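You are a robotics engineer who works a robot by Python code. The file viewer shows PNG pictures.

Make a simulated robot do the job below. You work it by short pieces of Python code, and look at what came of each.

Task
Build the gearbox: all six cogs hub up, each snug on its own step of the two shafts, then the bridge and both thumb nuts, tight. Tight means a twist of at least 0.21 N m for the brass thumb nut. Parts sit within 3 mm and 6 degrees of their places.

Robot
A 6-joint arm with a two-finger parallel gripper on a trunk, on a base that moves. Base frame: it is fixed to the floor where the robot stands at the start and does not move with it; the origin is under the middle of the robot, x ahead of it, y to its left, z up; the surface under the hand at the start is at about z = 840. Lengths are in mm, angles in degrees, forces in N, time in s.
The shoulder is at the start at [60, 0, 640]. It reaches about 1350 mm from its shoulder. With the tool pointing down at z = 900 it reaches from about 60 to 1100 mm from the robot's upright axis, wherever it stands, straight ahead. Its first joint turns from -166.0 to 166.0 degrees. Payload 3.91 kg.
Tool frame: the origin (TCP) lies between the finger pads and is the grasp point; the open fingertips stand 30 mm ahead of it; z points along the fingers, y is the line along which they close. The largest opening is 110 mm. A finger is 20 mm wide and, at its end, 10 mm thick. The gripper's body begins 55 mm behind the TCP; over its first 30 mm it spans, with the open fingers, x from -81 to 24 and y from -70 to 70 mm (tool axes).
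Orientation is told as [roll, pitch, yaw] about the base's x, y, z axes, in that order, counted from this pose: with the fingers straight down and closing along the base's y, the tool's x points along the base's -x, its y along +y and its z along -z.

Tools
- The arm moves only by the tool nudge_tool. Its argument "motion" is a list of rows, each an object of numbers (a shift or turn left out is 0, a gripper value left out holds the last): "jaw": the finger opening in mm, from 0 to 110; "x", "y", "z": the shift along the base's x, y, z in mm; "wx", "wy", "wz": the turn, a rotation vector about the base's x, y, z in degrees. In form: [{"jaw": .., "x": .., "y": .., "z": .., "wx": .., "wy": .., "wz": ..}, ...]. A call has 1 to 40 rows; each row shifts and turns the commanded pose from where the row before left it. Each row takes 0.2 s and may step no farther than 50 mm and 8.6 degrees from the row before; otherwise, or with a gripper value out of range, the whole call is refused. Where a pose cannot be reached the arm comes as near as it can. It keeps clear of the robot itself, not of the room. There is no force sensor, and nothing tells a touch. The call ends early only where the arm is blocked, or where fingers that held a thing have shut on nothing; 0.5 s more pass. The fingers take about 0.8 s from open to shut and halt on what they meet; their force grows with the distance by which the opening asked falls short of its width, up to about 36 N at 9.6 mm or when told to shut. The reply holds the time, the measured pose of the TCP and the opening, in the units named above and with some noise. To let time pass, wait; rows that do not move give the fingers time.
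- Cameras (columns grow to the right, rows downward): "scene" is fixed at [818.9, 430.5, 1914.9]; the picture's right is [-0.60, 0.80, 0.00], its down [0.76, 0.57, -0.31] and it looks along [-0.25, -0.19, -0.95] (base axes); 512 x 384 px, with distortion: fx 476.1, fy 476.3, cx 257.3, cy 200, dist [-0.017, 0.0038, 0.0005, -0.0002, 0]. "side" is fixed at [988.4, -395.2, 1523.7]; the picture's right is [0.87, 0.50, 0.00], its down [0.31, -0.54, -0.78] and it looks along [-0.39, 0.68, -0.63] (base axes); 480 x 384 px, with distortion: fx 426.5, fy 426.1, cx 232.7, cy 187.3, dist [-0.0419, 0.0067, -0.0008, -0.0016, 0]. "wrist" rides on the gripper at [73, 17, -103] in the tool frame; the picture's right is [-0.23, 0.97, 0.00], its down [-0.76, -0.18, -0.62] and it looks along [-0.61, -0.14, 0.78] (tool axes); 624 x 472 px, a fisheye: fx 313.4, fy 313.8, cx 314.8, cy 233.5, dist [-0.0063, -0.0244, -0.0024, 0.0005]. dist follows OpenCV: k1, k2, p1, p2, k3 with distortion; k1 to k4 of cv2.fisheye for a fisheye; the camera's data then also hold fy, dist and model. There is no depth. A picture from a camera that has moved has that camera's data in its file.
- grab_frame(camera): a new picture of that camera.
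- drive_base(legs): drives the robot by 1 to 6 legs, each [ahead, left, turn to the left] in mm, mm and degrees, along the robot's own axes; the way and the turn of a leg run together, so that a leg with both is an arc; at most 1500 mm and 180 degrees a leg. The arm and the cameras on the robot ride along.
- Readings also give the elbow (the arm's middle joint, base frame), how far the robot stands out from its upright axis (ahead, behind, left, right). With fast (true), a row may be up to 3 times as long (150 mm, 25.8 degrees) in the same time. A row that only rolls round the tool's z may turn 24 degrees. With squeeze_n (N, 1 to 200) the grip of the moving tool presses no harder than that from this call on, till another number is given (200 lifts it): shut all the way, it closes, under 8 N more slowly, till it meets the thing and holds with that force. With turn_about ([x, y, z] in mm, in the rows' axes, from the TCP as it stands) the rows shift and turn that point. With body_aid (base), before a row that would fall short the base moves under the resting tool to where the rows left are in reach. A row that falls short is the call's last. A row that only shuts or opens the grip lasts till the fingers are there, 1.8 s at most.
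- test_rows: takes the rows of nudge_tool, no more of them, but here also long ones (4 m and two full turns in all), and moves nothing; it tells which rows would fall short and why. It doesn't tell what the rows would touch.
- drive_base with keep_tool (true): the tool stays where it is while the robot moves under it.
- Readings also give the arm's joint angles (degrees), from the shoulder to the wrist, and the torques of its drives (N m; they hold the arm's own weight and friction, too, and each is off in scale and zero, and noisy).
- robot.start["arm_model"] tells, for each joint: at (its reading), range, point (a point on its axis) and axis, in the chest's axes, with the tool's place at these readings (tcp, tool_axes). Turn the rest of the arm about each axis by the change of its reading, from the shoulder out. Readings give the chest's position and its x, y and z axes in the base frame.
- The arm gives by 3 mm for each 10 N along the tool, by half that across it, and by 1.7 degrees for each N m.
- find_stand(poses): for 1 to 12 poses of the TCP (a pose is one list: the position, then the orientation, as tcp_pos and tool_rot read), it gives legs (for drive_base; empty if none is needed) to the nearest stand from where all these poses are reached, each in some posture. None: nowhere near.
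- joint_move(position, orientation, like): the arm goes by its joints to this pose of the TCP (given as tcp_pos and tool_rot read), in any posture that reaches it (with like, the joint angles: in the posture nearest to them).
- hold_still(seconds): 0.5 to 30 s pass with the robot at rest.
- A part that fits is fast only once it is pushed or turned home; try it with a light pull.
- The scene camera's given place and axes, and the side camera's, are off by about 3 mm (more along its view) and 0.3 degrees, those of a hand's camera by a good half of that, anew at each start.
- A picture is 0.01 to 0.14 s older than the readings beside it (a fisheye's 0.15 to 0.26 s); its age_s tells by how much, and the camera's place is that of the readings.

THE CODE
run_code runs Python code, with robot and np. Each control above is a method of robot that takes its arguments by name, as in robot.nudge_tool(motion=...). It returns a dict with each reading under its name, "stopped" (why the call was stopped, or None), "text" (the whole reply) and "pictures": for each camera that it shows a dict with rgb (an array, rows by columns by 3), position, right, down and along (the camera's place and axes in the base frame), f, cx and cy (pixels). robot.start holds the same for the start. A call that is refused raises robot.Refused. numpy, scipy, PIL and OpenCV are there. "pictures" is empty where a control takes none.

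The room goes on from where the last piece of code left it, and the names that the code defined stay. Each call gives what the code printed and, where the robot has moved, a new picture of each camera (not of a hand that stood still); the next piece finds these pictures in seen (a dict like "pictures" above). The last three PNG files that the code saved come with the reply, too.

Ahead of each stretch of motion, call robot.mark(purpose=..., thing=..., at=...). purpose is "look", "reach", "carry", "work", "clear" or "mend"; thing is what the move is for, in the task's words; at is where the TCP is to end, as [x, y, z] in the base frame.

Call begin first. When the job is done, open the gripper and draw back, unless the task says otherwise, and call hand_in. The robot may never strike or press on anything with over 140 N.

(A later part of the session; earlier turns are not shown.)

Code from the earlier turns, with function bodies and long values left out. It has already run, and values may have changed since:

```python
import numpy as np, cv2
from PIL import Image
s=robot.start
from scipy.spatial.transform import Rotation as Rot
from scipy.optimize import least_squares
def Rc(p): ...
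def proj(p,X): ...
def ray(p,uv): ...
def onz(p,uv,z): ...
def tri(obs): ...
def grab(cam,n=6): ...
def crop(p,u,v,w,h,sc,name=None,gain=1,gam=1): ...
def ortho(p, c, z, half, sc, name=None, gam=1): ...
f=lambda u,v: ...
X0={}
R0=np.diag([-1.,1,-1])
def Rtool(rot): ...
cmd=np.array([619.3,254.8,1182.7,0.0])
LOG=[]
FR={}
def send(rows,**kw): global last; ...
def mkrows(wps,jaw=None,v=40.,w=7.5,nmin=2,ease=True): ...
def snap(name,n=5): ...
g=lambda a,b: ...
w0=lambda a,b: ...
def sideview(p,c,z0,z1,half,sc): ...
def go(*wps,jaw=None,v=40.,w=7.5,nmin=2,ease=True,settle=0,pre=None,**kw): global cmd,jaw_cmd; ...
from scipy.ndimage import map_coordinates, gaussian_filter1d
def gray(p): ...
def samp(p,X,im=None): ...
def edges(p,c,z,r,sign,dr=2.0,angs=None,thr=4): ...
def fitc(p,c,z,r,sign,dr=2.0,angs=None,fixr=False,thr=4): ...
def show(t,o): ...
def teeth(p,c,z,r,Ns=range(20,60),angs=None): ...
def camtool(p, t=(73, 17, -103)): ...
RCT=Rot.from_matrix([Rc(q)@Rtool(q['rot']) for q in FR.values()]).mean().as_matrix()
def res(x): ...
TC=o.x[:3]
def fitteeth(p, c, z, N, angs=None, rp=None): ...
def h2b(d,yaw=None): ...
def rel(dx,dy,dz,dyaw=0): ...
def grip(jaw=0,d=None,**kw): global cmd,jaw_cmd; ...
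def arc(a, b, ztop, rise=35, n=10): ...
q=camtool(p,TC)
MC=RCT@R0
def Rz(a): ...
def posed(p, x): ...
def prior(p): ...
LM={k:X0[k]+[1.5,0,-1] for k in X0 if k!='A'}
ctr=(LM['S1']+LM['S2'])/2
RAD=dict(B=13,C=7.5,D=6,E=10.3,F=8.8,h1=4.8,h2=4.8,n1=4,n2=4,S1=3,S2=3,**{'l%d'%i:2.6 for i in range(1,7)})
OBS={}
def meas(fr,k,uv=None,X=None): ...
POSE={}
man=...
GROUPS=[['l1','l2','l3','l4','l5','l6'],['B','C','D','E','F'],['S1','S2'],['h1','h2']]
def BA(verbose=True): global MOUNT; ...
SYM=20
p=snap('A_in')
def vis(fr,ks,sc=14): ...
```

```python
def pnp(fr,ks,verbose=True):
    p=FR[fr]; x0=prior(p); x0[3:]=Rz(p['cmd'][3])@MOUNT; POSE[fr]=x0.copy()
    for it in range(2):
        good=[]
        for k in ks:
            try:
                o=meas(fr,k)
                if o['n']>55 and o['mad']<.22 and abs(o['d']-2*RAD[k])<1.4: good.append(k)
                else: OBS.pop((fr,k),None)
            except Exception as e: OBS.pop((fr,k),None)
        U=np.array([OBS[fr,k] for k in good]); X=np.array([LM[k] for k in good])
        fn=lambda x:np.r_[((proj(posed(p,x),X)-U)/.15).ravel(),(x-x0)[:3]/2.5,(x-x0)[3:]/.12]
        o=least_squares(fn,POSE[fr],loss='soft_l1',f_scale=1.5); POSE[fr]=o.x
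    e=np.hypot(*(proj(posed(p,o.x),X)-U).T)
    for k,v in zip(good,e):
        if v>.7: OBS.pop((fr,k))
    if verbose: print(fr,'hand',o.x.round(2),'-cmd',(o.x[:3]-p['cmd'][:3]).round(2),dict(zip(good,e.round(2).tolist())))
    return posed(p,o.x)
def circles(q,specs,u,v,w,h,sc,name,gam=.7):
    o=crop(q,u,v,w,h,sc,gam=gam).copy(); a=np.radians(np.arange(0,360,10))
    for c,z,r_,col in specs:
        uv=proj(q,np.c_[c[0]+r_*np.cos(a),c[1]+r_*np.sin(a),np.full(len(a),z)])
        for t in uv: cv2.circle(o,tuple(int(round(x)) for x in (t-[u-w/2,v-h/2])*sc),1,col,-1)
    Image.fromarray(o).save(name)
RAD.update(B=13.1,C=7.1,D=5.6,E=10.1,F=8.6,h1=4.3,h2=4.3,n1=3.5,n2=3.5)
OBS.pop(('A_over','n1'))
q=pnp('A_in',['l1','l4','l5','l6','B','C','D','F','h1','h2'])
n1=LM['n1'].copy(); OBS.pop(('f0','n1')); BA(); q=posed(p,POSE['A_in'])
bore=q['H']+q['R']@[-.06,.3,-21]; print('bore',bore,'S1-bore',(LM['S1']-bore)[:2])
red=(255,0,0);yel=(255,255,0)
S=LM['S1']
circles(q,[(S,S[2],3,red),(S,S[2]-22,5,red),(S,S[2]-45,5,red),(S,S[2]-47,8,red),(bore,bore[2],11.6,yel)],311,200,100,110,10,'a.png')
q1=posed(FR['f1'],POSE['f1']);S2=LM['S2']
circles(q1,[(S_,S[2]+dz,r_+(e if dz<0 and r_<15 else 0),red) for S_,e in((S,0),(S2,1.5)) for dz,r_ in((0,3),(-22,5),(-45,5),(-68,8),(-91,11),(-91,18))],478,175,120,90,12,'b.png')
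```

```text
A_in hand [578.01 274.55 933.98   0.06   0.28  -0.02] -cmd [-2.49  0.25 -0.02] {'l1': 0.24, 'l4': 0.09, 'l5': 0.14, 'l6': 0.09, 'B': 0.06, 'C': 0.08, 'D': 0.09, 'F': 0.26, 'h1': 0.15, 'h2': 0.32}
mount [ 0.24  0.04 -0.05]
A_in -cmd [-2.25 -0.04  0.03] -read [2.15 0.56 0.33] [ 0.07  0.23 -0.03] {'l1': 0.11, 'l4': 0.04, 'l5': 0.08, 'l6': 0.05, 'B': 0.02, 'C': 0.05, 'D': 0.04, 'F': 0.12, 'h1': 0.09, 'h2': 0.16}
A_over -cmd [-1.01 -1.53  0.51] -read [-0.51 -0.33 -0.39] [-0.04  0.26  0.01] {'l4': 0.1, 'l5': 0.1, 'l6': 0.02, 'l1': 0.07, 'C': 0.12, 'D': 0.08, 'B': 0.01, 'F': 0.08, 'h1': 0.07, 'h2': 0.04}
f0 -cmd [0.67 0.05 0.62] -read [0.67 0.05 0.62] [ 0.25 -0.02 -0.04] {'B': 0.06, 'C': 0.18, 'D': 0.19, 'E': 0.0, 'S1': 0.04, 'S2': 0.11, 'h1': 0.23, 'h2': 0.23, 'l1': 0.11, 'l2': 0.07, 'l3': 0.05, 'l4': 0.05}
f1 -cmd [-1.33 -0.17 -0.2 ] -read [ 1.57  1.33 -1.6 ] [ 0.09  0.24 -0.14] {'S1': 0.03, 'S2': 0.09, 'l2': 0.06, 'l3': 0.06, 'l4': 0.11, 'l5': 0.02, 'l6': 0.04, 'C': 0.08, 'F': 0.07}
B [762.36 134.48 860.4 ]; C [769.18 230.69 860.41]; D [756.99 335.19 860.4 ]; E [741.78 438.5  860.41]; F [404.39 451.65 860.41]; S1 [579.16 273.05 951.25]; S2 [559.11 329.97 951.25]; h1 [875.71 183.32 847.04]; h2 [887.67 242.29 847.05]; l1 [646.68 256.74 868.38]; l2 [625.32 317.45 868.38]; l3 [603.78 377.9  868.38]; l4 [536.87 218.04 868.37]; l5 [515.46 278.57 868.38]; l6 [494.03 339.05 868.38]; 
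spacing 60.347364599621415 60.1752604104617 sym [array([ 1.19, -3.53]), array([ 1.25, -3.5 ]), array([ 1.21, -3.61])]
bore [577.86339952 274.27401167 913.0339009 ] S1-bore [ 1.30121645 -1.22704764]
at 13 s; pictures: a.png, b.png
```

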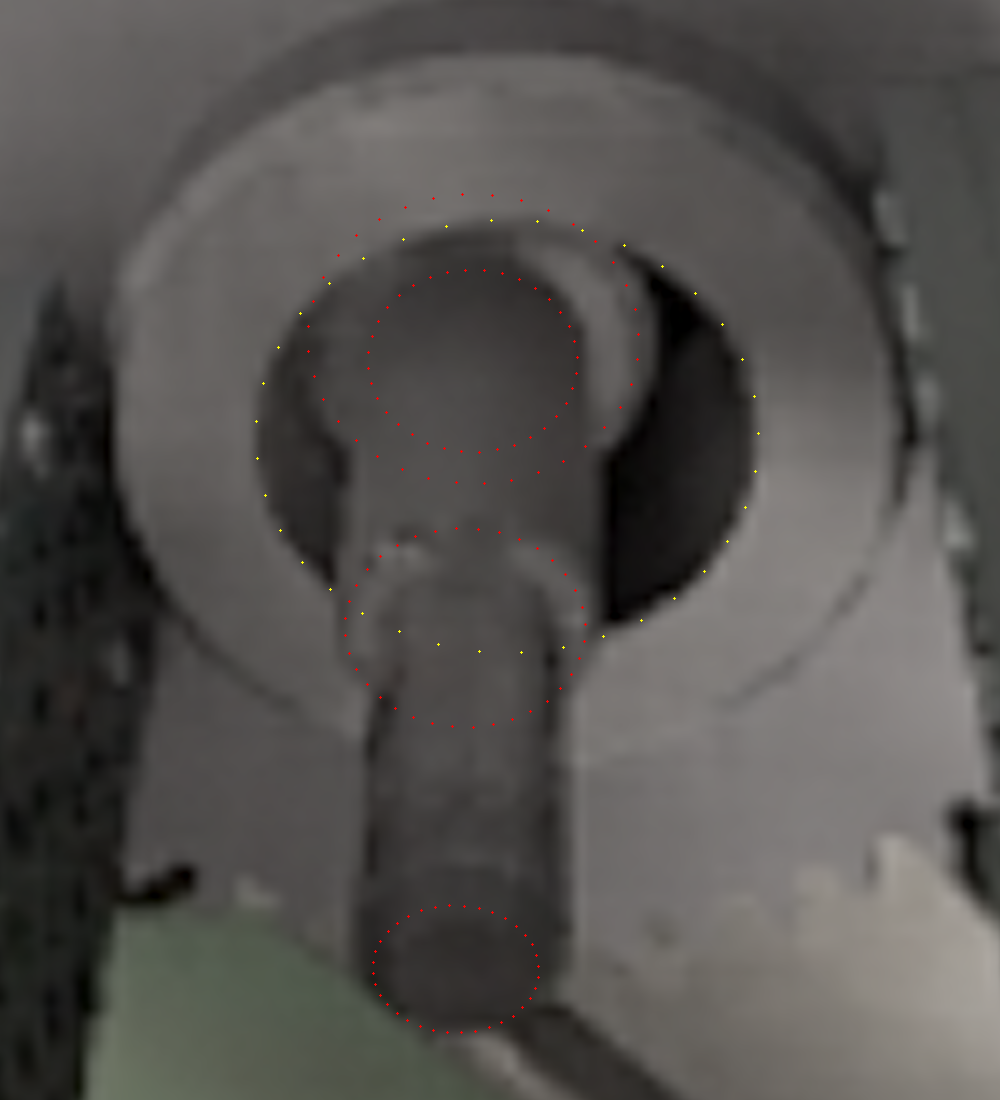

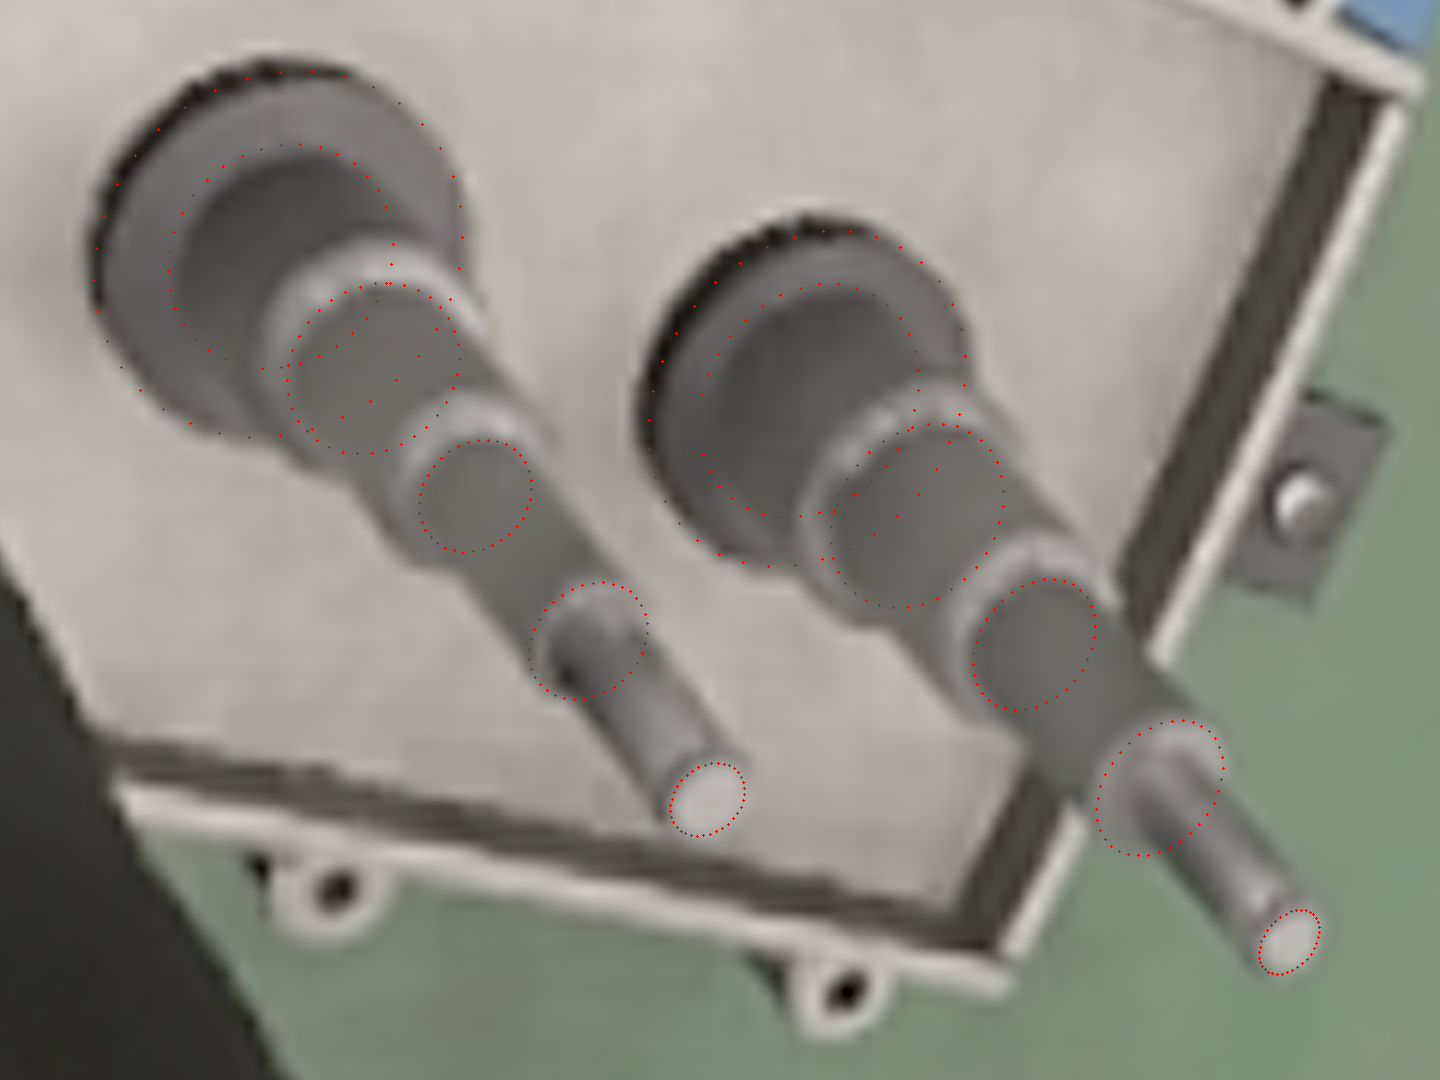

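```python
r=go([581.9,273.0,930,80],[582.1,273.0,903.5,80],v=7,settle=2)
p=snap('A_seat'); q=pnp('A_seat',['l1','l4','l5','l6','B','C','D','F'])
b=fitc(camtool(p,TC),[0,0],-21,11.6,0,1.5); show('bore',b)
show('hub',fitc(camtool(p,TC),[0,0],-21,18,0,1.)); show('hub before',fitc(camtool(FR['A_in'],TC),[0,0],-21,18,0,1.))
for k in('A_in','A_seat'): show(k,fitteeth(camtool(FR[k],TC),[0,.3],-30.5,52,np.arange(100,260,.25)))
crop(p,312,150,400,300,4,'a.png',gam=.8);
```

```text
t 14.7 cmd [582.1 273.  903.5  80. ] pos [579.3, 272.1, 907.6] rot [0.2, -0.1, 80.2] w 38.1 tq [1.82, -13.6, -1.44, -23.06, -0.14, -1.35, -0.03] stop None
numpy/_core/fromnumeric.py:3860: RuntimeWarning: Mean of empty slice.
  return _methods._mean(a, axis=axis, dtype=dtype,
numpy/_core/_methods.py:144: RuntimeWarning: invalid value encountered in scalar divide
  ret = ret.dtype.type(ret / rcount)
A_seat hand [579.4  272.39 907.47   0.12   0.29   0.11] -cmd [-2.7  -0.61  3.97] {'l1': 0.16, 'l4': 0.03, 'l5': 0.09, 'l6': 0.04, 'B': 0.13, 'C': 0.03, 'F': 0.19}
bore {'c': array([-0.29,  0.29]), 'd': np.float64(23.31), 'n': np.int64(77), 'mad': np.float64(0.07), 'uv': array([311.56, 189.07])}
hub {'c': array([-0.27,  0.27]), 'd': np.float64(36.06), 'n': np.int64(79), 'mad': np.float64(0.1), 'uv': array([311.52, 189.11])}
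hub before {'c': array([-0.14,  0.24]), 'd': np.float64(35.94), 'n': np.int64(80), 'mad': np.float64(0.09), 'uv': array([311.52, 189.37])}
A_in {'c': array([0.11, 0.42]), 'amp': np.float64(0.61), 'ph': np.float64(3.29)}
A_seat {'c': array([-0.04,  0.54]), 'amp': np.float64(0.61), 'ph': np.float64(1.67)}
at 15 s; pictures: scene, wrist, side, a.png
```

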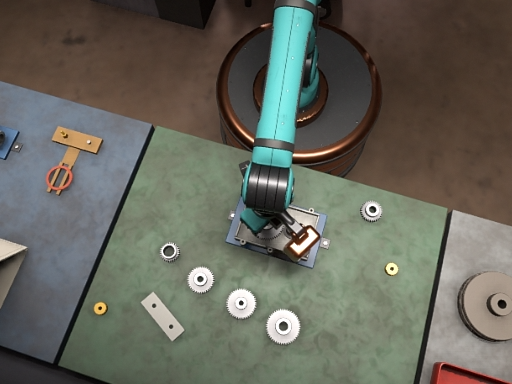

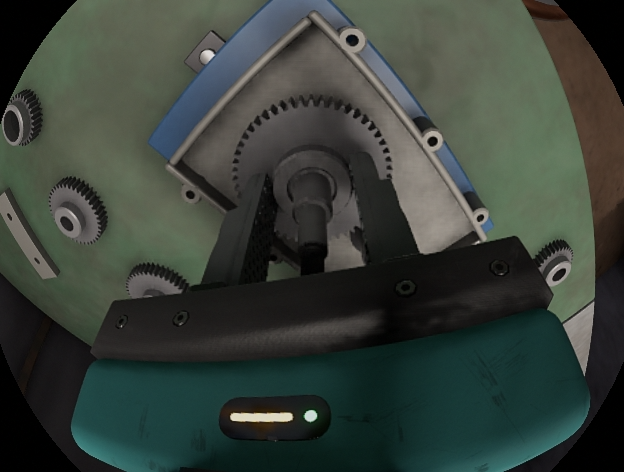

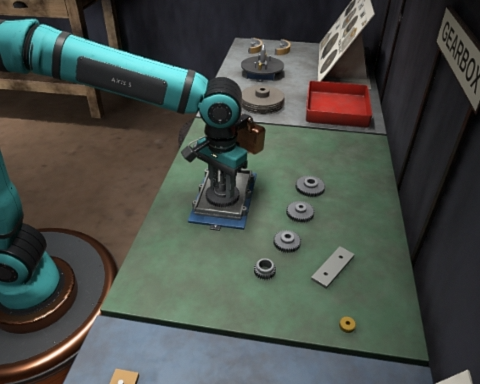

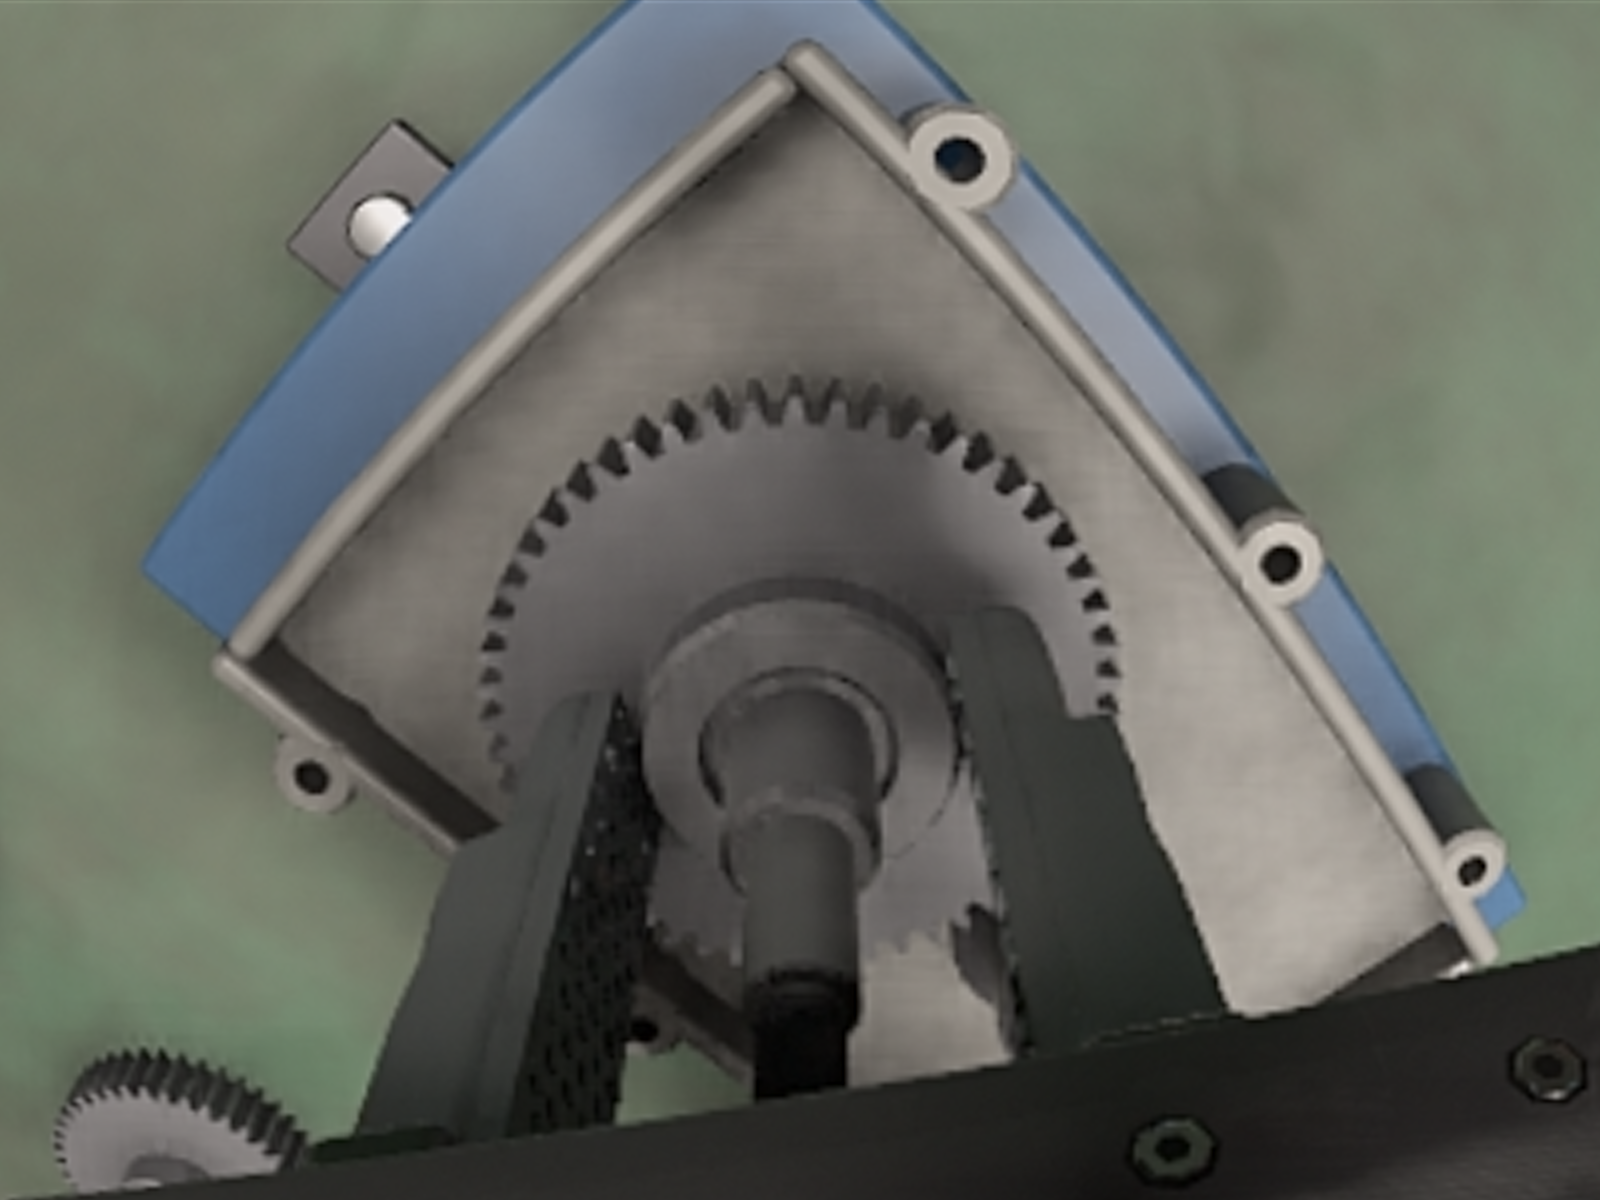

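```python
import warnings; warnings.filterwarnings('ignore')
AM=s['arm_model']
def kin(qj):
    R=np.eye(3);t=np.zeros(3);ax=[];pt=[]
    for i in range(7):
        a=np.array(AM['axis'][i]);P=np.array(AM['point'][i])
        if i==2: continue
        a2=R@a;P2=R@P+t; ax.append(a2);pt.append(P2)
        D=Rot.from_rotvec(a2/np.linalg.norm(a2)*np.radians(qj[i]-AM['at'][i])).as_matrix()
        R=D@R;t=D@(t-P2)+P2
    return np.array(ax),np.array(pt),R@np.array(AM['tcp'])+t
def wrench(r1,r0):
    ax,pt,T=kin(r1['joint angles']); J=np.c_[np.cross(ax,(T-pt)/1000),ax]
    d=np.delete(np.array(r1['joint torques'])-r0['joint torques'],2); W=1/np.array([.5,.8,.6,.08,.08,.03])
    full=np.linalg.solve(J,-d)
    Jf=np.cross(ax,(T+[0,0,-35]-pt)/1000); F=np.linalg.lstsq(Jf*W[:,None],-d*W,rcond=None)[0]
    return 'full',full.round(2),'force only',F.round(1),'res',(Jf@F+d).round(2)
print(wrench(LOG[-1][1],LOG[-2][1]))
for c_,r_ in LOG[-3:]: print(r_['joint angles'],kin(r_['joint angles'])[2].round(1),r_['chest position'],r_['chest axes'][2])
for S_ in(LM['S1'],LM['S2']):
    a0=np.degrees(np.arctan2(*(q1['position']-S_)[1::-1]))
    for z in(860,862,864):
        E=np.vstack([edges(q1,S_,z,18,-1,1.8,np.arange(a0-60,a0+60,4.)),edges(q1,S_,z,18,1,1.5,np.r_[np.arange(a0+95,a0+125,3.),np.arange(a0-125,a0-95,3.)])])
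        o=least_squares(lambda x:np.hypot(E[:,0]-x[0],E[:,1]-x[1])-x[2],[*S_[:2],18],loss='cauchy',f_scale=.2); print(z,(o.x-[*S_[:2],0]).round(2))
circles(q,[(S,884,8,red),(S,907,5.5,red),(S,929.5,4,red),(S,886.4,11.6,yel)],311,210,100,110,10,'a.png',gam=.6)
sd2=grab('side',6); crop(sd2,224,185,70,70,14,'b.png',gam=.8);
```

```text
('full', array([-3.97,  2.93, 14.38, -0.62,  0.5 ,  0.08]), 'force only', array([-5.5,  0.2, 13.8]), 'res', array([ 1.1 , -0.95,  0.58,  0.07, -0.02,  0.08]))
[-27.6, -1.4, 0.0, 98.0, 0.0, 83.3, -52.4] [511.8 268.3 374.3] [62.5, 0.4, 638.7] [0.0029, 0.0011, 1.0]
[-27.9, -0.5, 0.0, 105.0, 0.0, 75.5, -52.1] [511.8 271.8 298.4] [62.5, 0.4, 638.7] [0.003, 0.0011, 1.0]
[-27.6, 0.2, 0.0, 107.0, 0.1, 72.9, -52.6] [514.9 270.3 272.5] [61.5, 1.7, 639.7] [0.0018, 0.0008, 1.0]
860 [ 0.21  1.49 18.05]
862 [-0.05  0.29 17.92]
864 [-0.34 -0.93 17.79]
860 [-0.01  1.6  18.11]
862 [-0.17  0.21 17.96]
864 [-0.26 -1.34 17.9 ]
at 15 s; pictures: a.png, b.png
```

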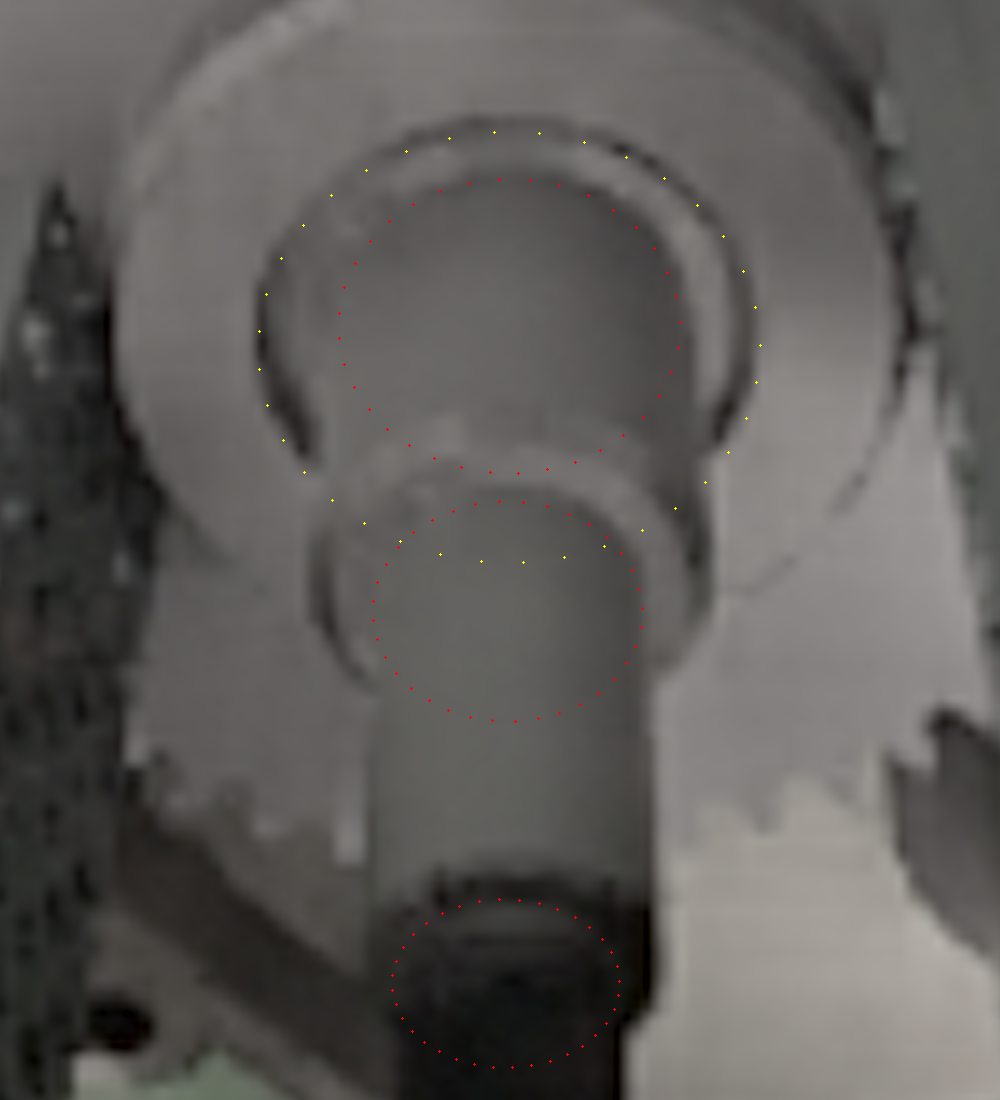

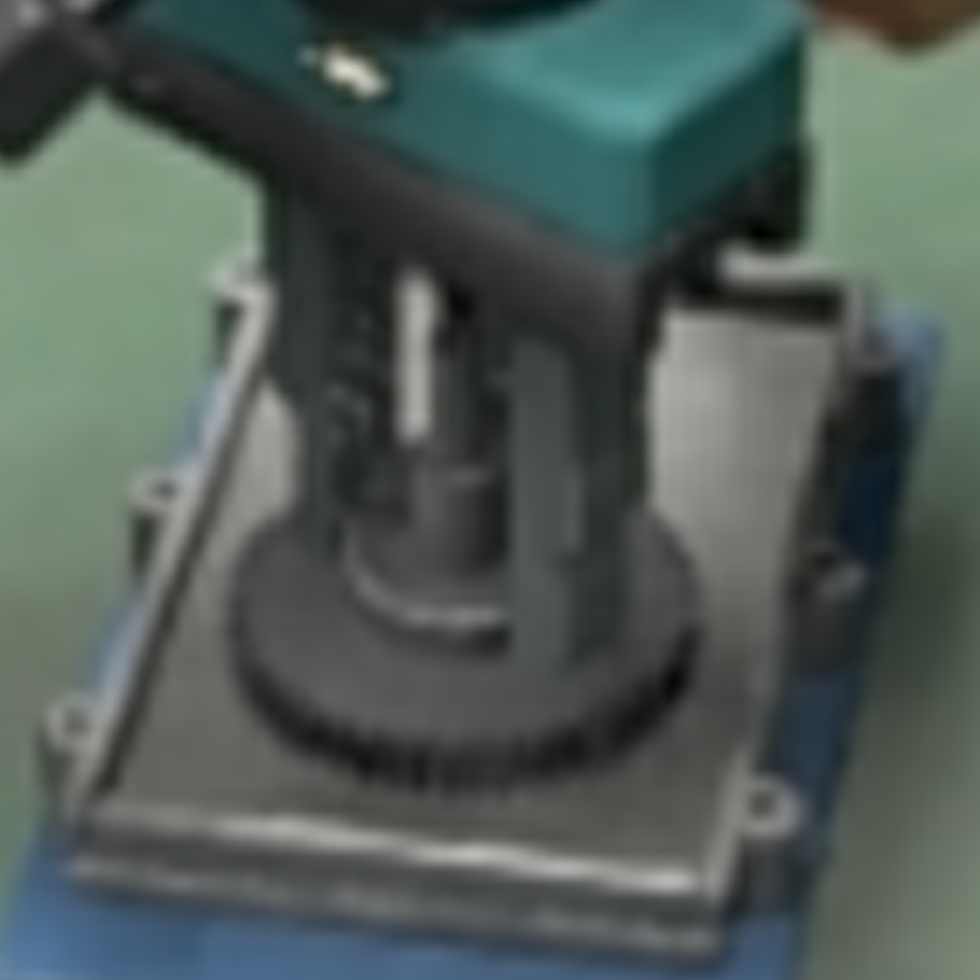

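```python
FREE=LOG[-2][1]
robot.mark(purpose='work',thing='largest cog',at=[579,273,907])
r=go([581.7,273.1,900,80],v=3,settle=1)
p=snap('A_press'); q=pnp('A_press',['l1','l4','l5','l6','B','C','F']); print(wrench(r,FREE))
show('hub',fitc(camtool(p,TC),[0.7,0],-22.7,18.2,0,1.)); show('teeth',fitteeth(camtool(p,TC),[0.7,0],-32.5,52,np.arange(100,260,.25)))
```

```text
t 15.6 cmd [581.7 273.1 900.   80. ] pos [579.3, 272.1, 907.5] rot [0.3, -0.1, 80.3] w 38.2 tq [-0.24, -11.05, -1.52, -17.91, 0.05, -1.48, 0.04] stop None
A_press hand [579.47 272.43 907.42   0.15   0.4    0.22] -cmd [-2.23 -0.67  7.42] {'l1': 0.1, 'l4': 0.05, 'l5': 0.06, 'l6': 0.14, 'B': 0.1, 'C': 0.05, 'F': 0.11}
('full', array([ 2.21,  2.05, 23.12, -0.66,  1.8 ,  0.16]), 'force only', array([-5.2, -1.1, 21.4]), 'res', array([-0.24, -2.91,  1.78, -0.02, -0.08,  0.15]))
hub {'c': array([0.68, 0.01]), 'd': np.float64(36.51), 'n': np.int64(78), 'mad': np.float64(0.13), 'uv': array([311.5 , 189.09])}
teeth {'c': array([0.85, 0.19]), 'amp': np.float64(0.65), 'ph': np.float64(1.44)}
at 16 s; pictures: scene, wrist, side
```

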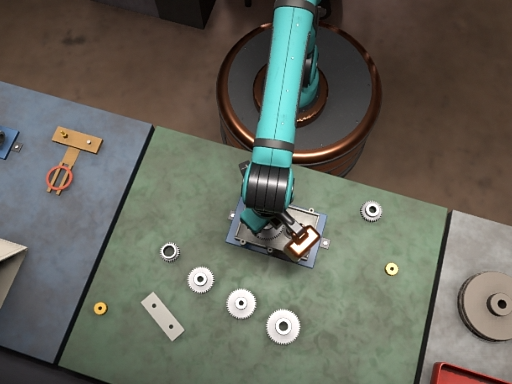

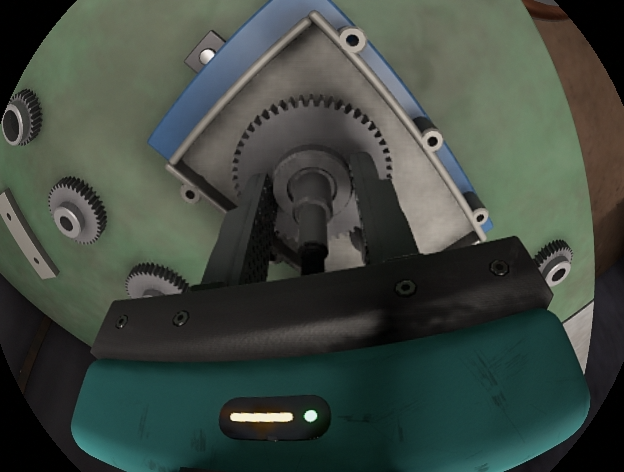

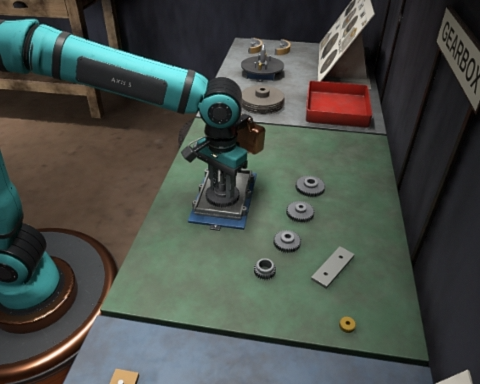

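```python
r=go([581.3,273.1,909.5,80],v=6,settle=1)
p=snap('A_pull'); q=pnp('A_pull',['l1','l4','l5','l6','B','C','F']); print(wrench(r,FREE))
show('hub',fitc(camtool(p,TC),[0.7,0],-22.7,18.2,0,1.)); show('teeth',fitteeth(camtool(p,TC),[0.7,0],-32.5,52,np.arange(100,260,.25)))
```

```text
t 16.8 cmd [581.3 273.1 909.5  80. ] pos [578.7, 273.3, 908.9] rot [0.2, 0.0, 80.1] w 37.4 tq [-0.87, -21.69, -1.29, -30.37, 0.46, -0.53, -0.09] stop None
A_pull hand [579.51 273.72 907.8   -0.     0.34  -0.02] -cmd [-1.79  0.62 -1.7 ] {'l1': 0.11, 'l4': 0.13, 'l5': 0.15, 'l6': 0.05, 'B': 0.08, 'C': 0.05, 'F': 0.1}
('full', array([-1.77, -1.01, -0.79,  0.  , -0.07,  0.02]), 'force only', array([-1.2, -0.9, -0.7]), 'res', array([ 0.09,  0.2 , -0.12,  0.01,  0.01,  0.02]))
hub {'c': array([0.14, 0.08]), 'd': np.float64(37.14), 'n': np.int64(76), 'mad': np.float64(0.17), 'uv': array([311.37, 188.09])}
teeth {'c': array([-0.23,  0.24]), 'amp': np.float64(0.66), 'ph': np.float64(4.12)}
at 17 s; pictures: scene, wrist, side
```

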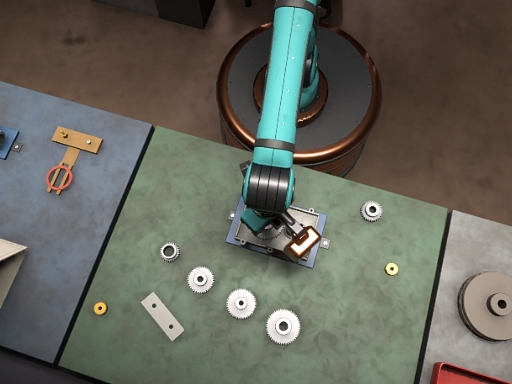

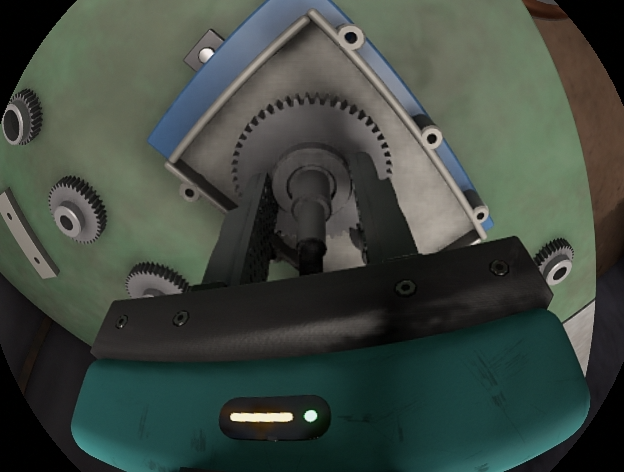

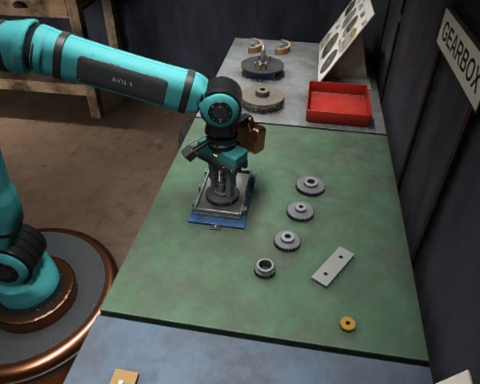

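```python
Image.fromarray(np.hstack([crop(FR[k],311,180,170,190,5,gam=.6) for k in('A_press','A_pull')])).save('a.png')
Image.fromarray(np.hstack([crop(FR[k],311,190,90,100,10,gam=.6) for k in('A_press','A_pull')])).save('b.png')
from scipy.optimize import minimize
def cog3d(p,c,N,angs,tilt=True):
    # 3-D pose of a cog's toothed face from tooth positions (module 1.5)
    a=np.radians(angs); rp=.75*N; sg=360/N/.25
    def F(x):
        t=0
        for d in(-1.2,-.6,0,.6):
            u=(rp+d)*np.cos(a);v=(rp+d)*np.sin(a)
            I=samp(p,np.c_[x[0]+u,x[1]+v,x[2]+(np.radians(x[3])*u+np.radians(x[4])*v)*tilt])
            I=I-gaussian_filter1d(I,sg,mode='nearest'); I/=np.sqrt(gaussian_filter1d(I*I,sg,mode='nearest')+16); t=t+np.mean(I*np.exp(1j*N*a))
        return t/4
    x0=np.r_[c,0,0]; o=minimize(lambda x:-abs(F(x)),x0,method='Nelder-Mead',options=dict(xatol=.01,fatol=1e-6,initial_simplex=np.vstack([x0,x0+np.eye(5)*.5])))
    return o.x.round(2),round(-o.fun,3),round(np.degrees(np.angle(F(o.x)))/N%(360/N),2)
for k in('A_grip','A_over','A_in','A_seat','A_press','A_pull'):
    q=camtool(FR[k],TC); print(k,cog3d(q,[.7,0,-32.5],52,np.arange(95,262,.25)), FR[k]['w'])
    show('  bore',fitc(q,[.5,0],-22.7,11.75,1,1.,np.r_[np.arange(30,300,3.)],thr=3))
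```

```text
A_grip (array([  1.59,  -0.12, -33.82,  -0.01,  -0.04]), np.float64(0.679), np.float64(3.17)) 38.0
  bore {'c': array([0.92, 0.04]), 'd': np.float64(23.51), 'n': np.int64(90), 'mad': np.float64(0.06), 'uv': array([311.67, 189.5 ])}
A_over (array([  1.59,  -0.03, -33.58,   0.46,   0.22]), np.float64(0.631), np.float64(3.35)) 38.0
  bore {'c': array([0.73, 0.13]), 'd': np.float64(23.71), 'n': np.int64(66), 'mad': np.float64(0.11), 'uv': array([311.77, 189.13])}
A_in (array([  1.46,  -0.21, -33.5 ,   0.13,  -0.2 ]), np.float64(0.654), np.float64(2.99)) 38.0
  bore {'c': array([0.92, 0.02]), 'd': np.float64(23.51), 'n': np.int64(90), 'mad': np.float64(0.05), 'uv': array([311.62, 189.51])}
A_seat (array([  1.29,   0.04, -33.29,   0.2 ,  -0.17]), np.float64(0.644), np.float64(1.5)) 38.1
  bore {'c': array([0.69, 0.05]), 'd': np.float64(23.62), 'n': np.int64(88), 'mad': np.float64(0.06), 'uv': array([311.57, 189.08])}
A_press (array([  1.18,   0.03, -33.14,   0.31,  -0.16]), np.float64(0.651), np.float64(1.35)) 38.2
  bore {'c': array([0.68, 0.06]), 'd': np.float64(23.64), 'n': np.int64(89), 'mad': np.float64(0.1), 'uv': array([311.6 , 189.07])}
A_pull (array([  0.32,  -0.11, -33.8 ,   0.02,  -0.16]), np.float64(0.662), np.float64(3.87)) 37.4
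  bore {'c': array([-0.44,  0.12]), 'd': np.float64(23.57), 'n': np.int64(89), 'mad': np.float64(0.1), 'uv': array([311.17, 187.02])}
at 17 s; pictures: a.png, b.png
```

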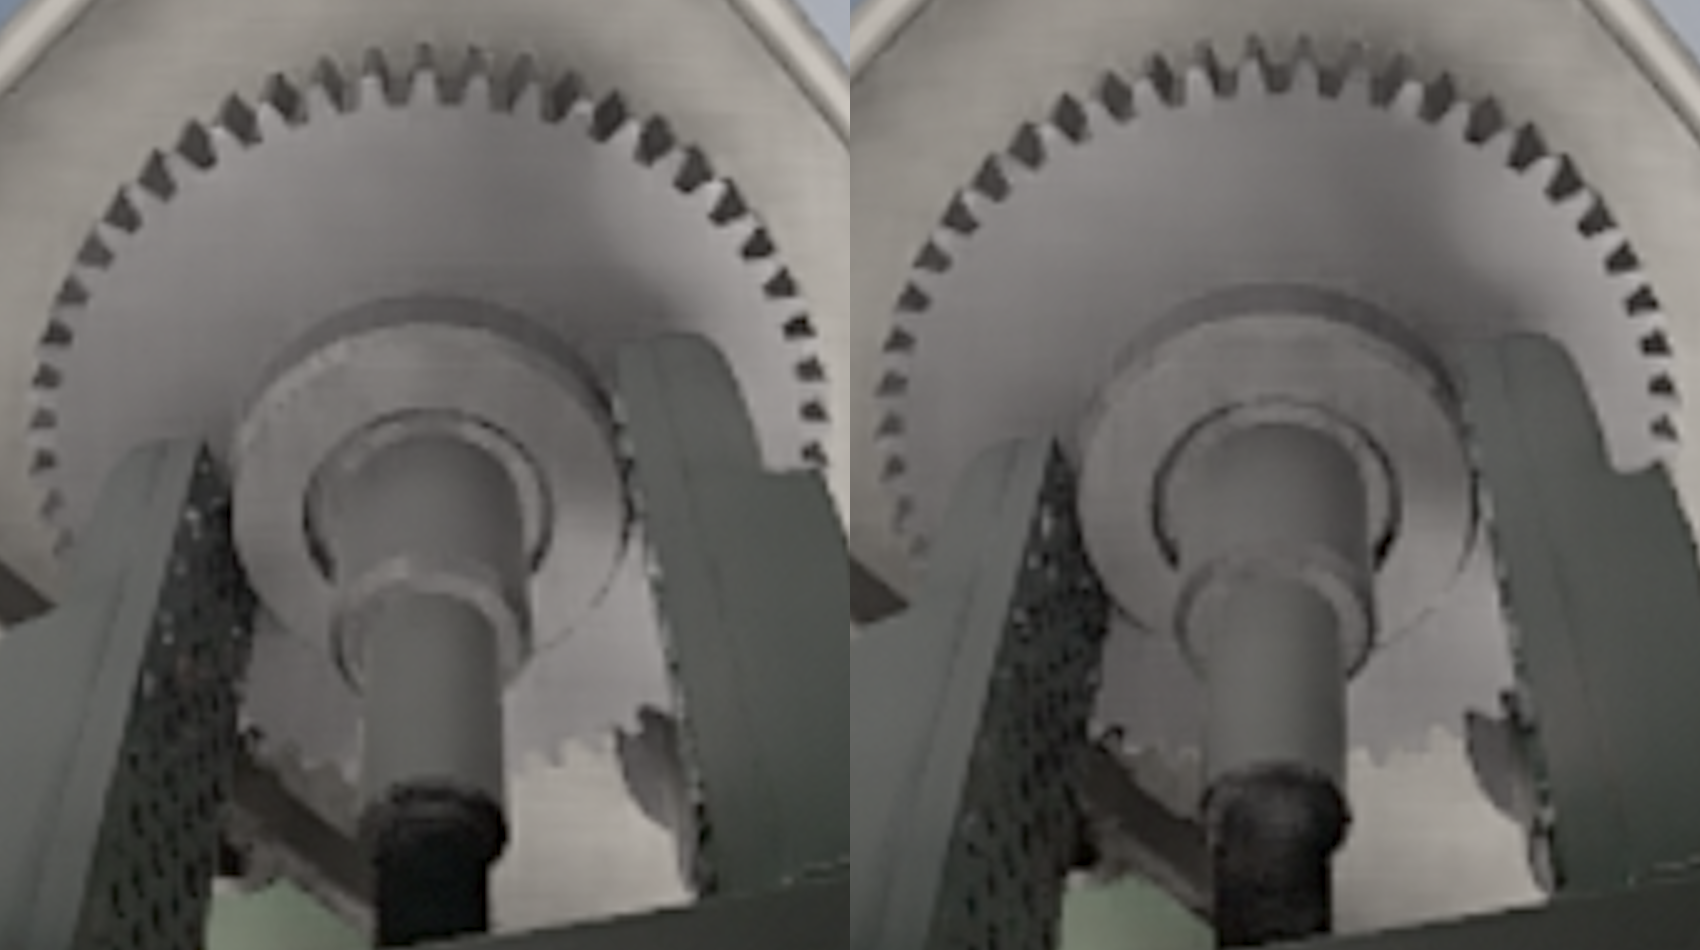

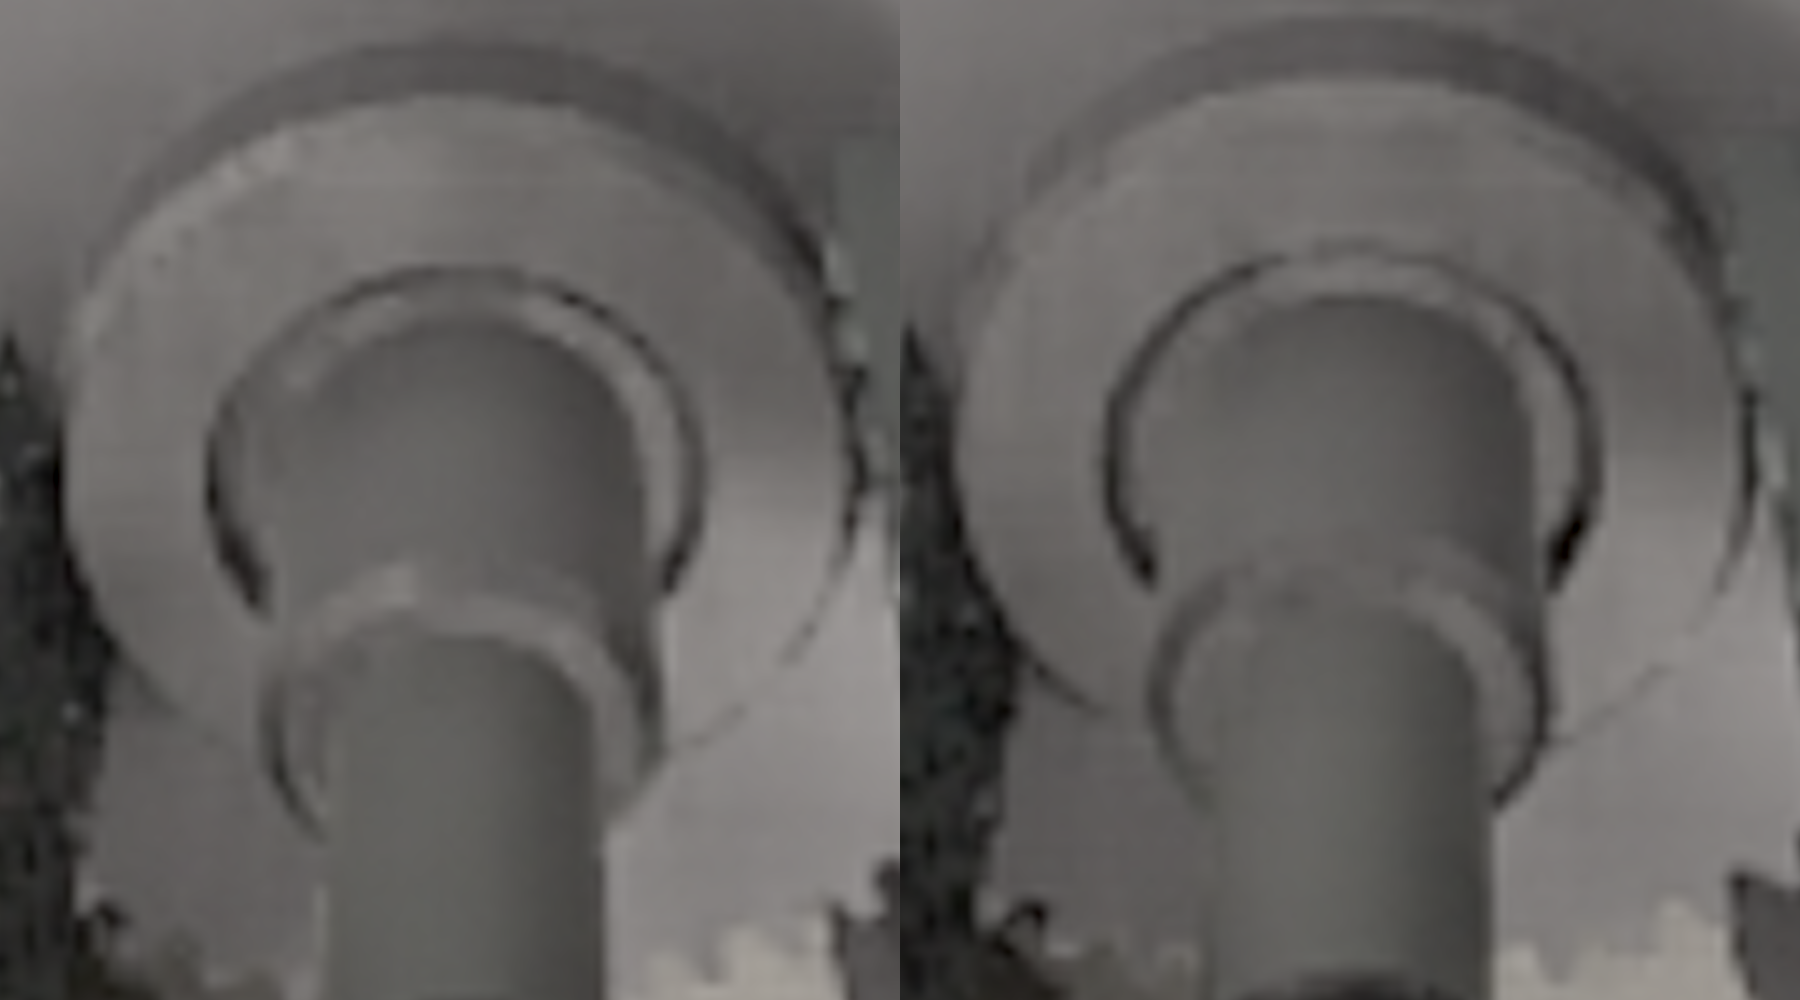

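```python
r=go([581.2,273.0,912,80],v=3,nmin=1,ease=False,settle=1)
p=snap('A_pull2'); q=pnp('A_pull2',['l1','l4','l5','l6','B','C','F']); print(wrench(r,FREE))
q=camtool(p,TC); print(cog3d(q,[.3,0,-33.8],52,np.arange(95,262,.25)))
Image.fromarray(np.hstack([crop(FR[k],311,190,90,100,10,gam=.6) for k in('A_pull','A_pull2')])).save('b.png')
```

```text
t 17.3 cmd [581.2 273.  912.   80. ] pos [578.7, 272.1, 910.9] rot [0.3, 0.0, 80.1] w 37.4 tq [0.42, -20.79, -1.42, -33.4, 0.09, -1.45, -0.1] stop None
A_pull2 hand [579.5  273.69 908.87   0.01   0.32  -0.02] -cmd [-1.7   0.69 -3.13] {'l1': 0.23, 'l4': 0.04, 'l5': 0.14, 'l6': 0.1, 'B': 0.11, 'C': 0.03, 'F': 0.05}
('full', array([-8.84, -2.21, -3.29,  0.16, -0.53,  0.01]), 'force only', array([-5.5, -1.2, -2.5]), 'res', array([ 0.39,  1.24, -0.76,  0.03,  0.03,  0.01]))
(array([  0.33,  -0.12, -33.8 ,   0.09,  -0.11]), np.float64(0.66), np.float64(3.89))
at 17 s; pictures: scene, wrist, side, b.png
```

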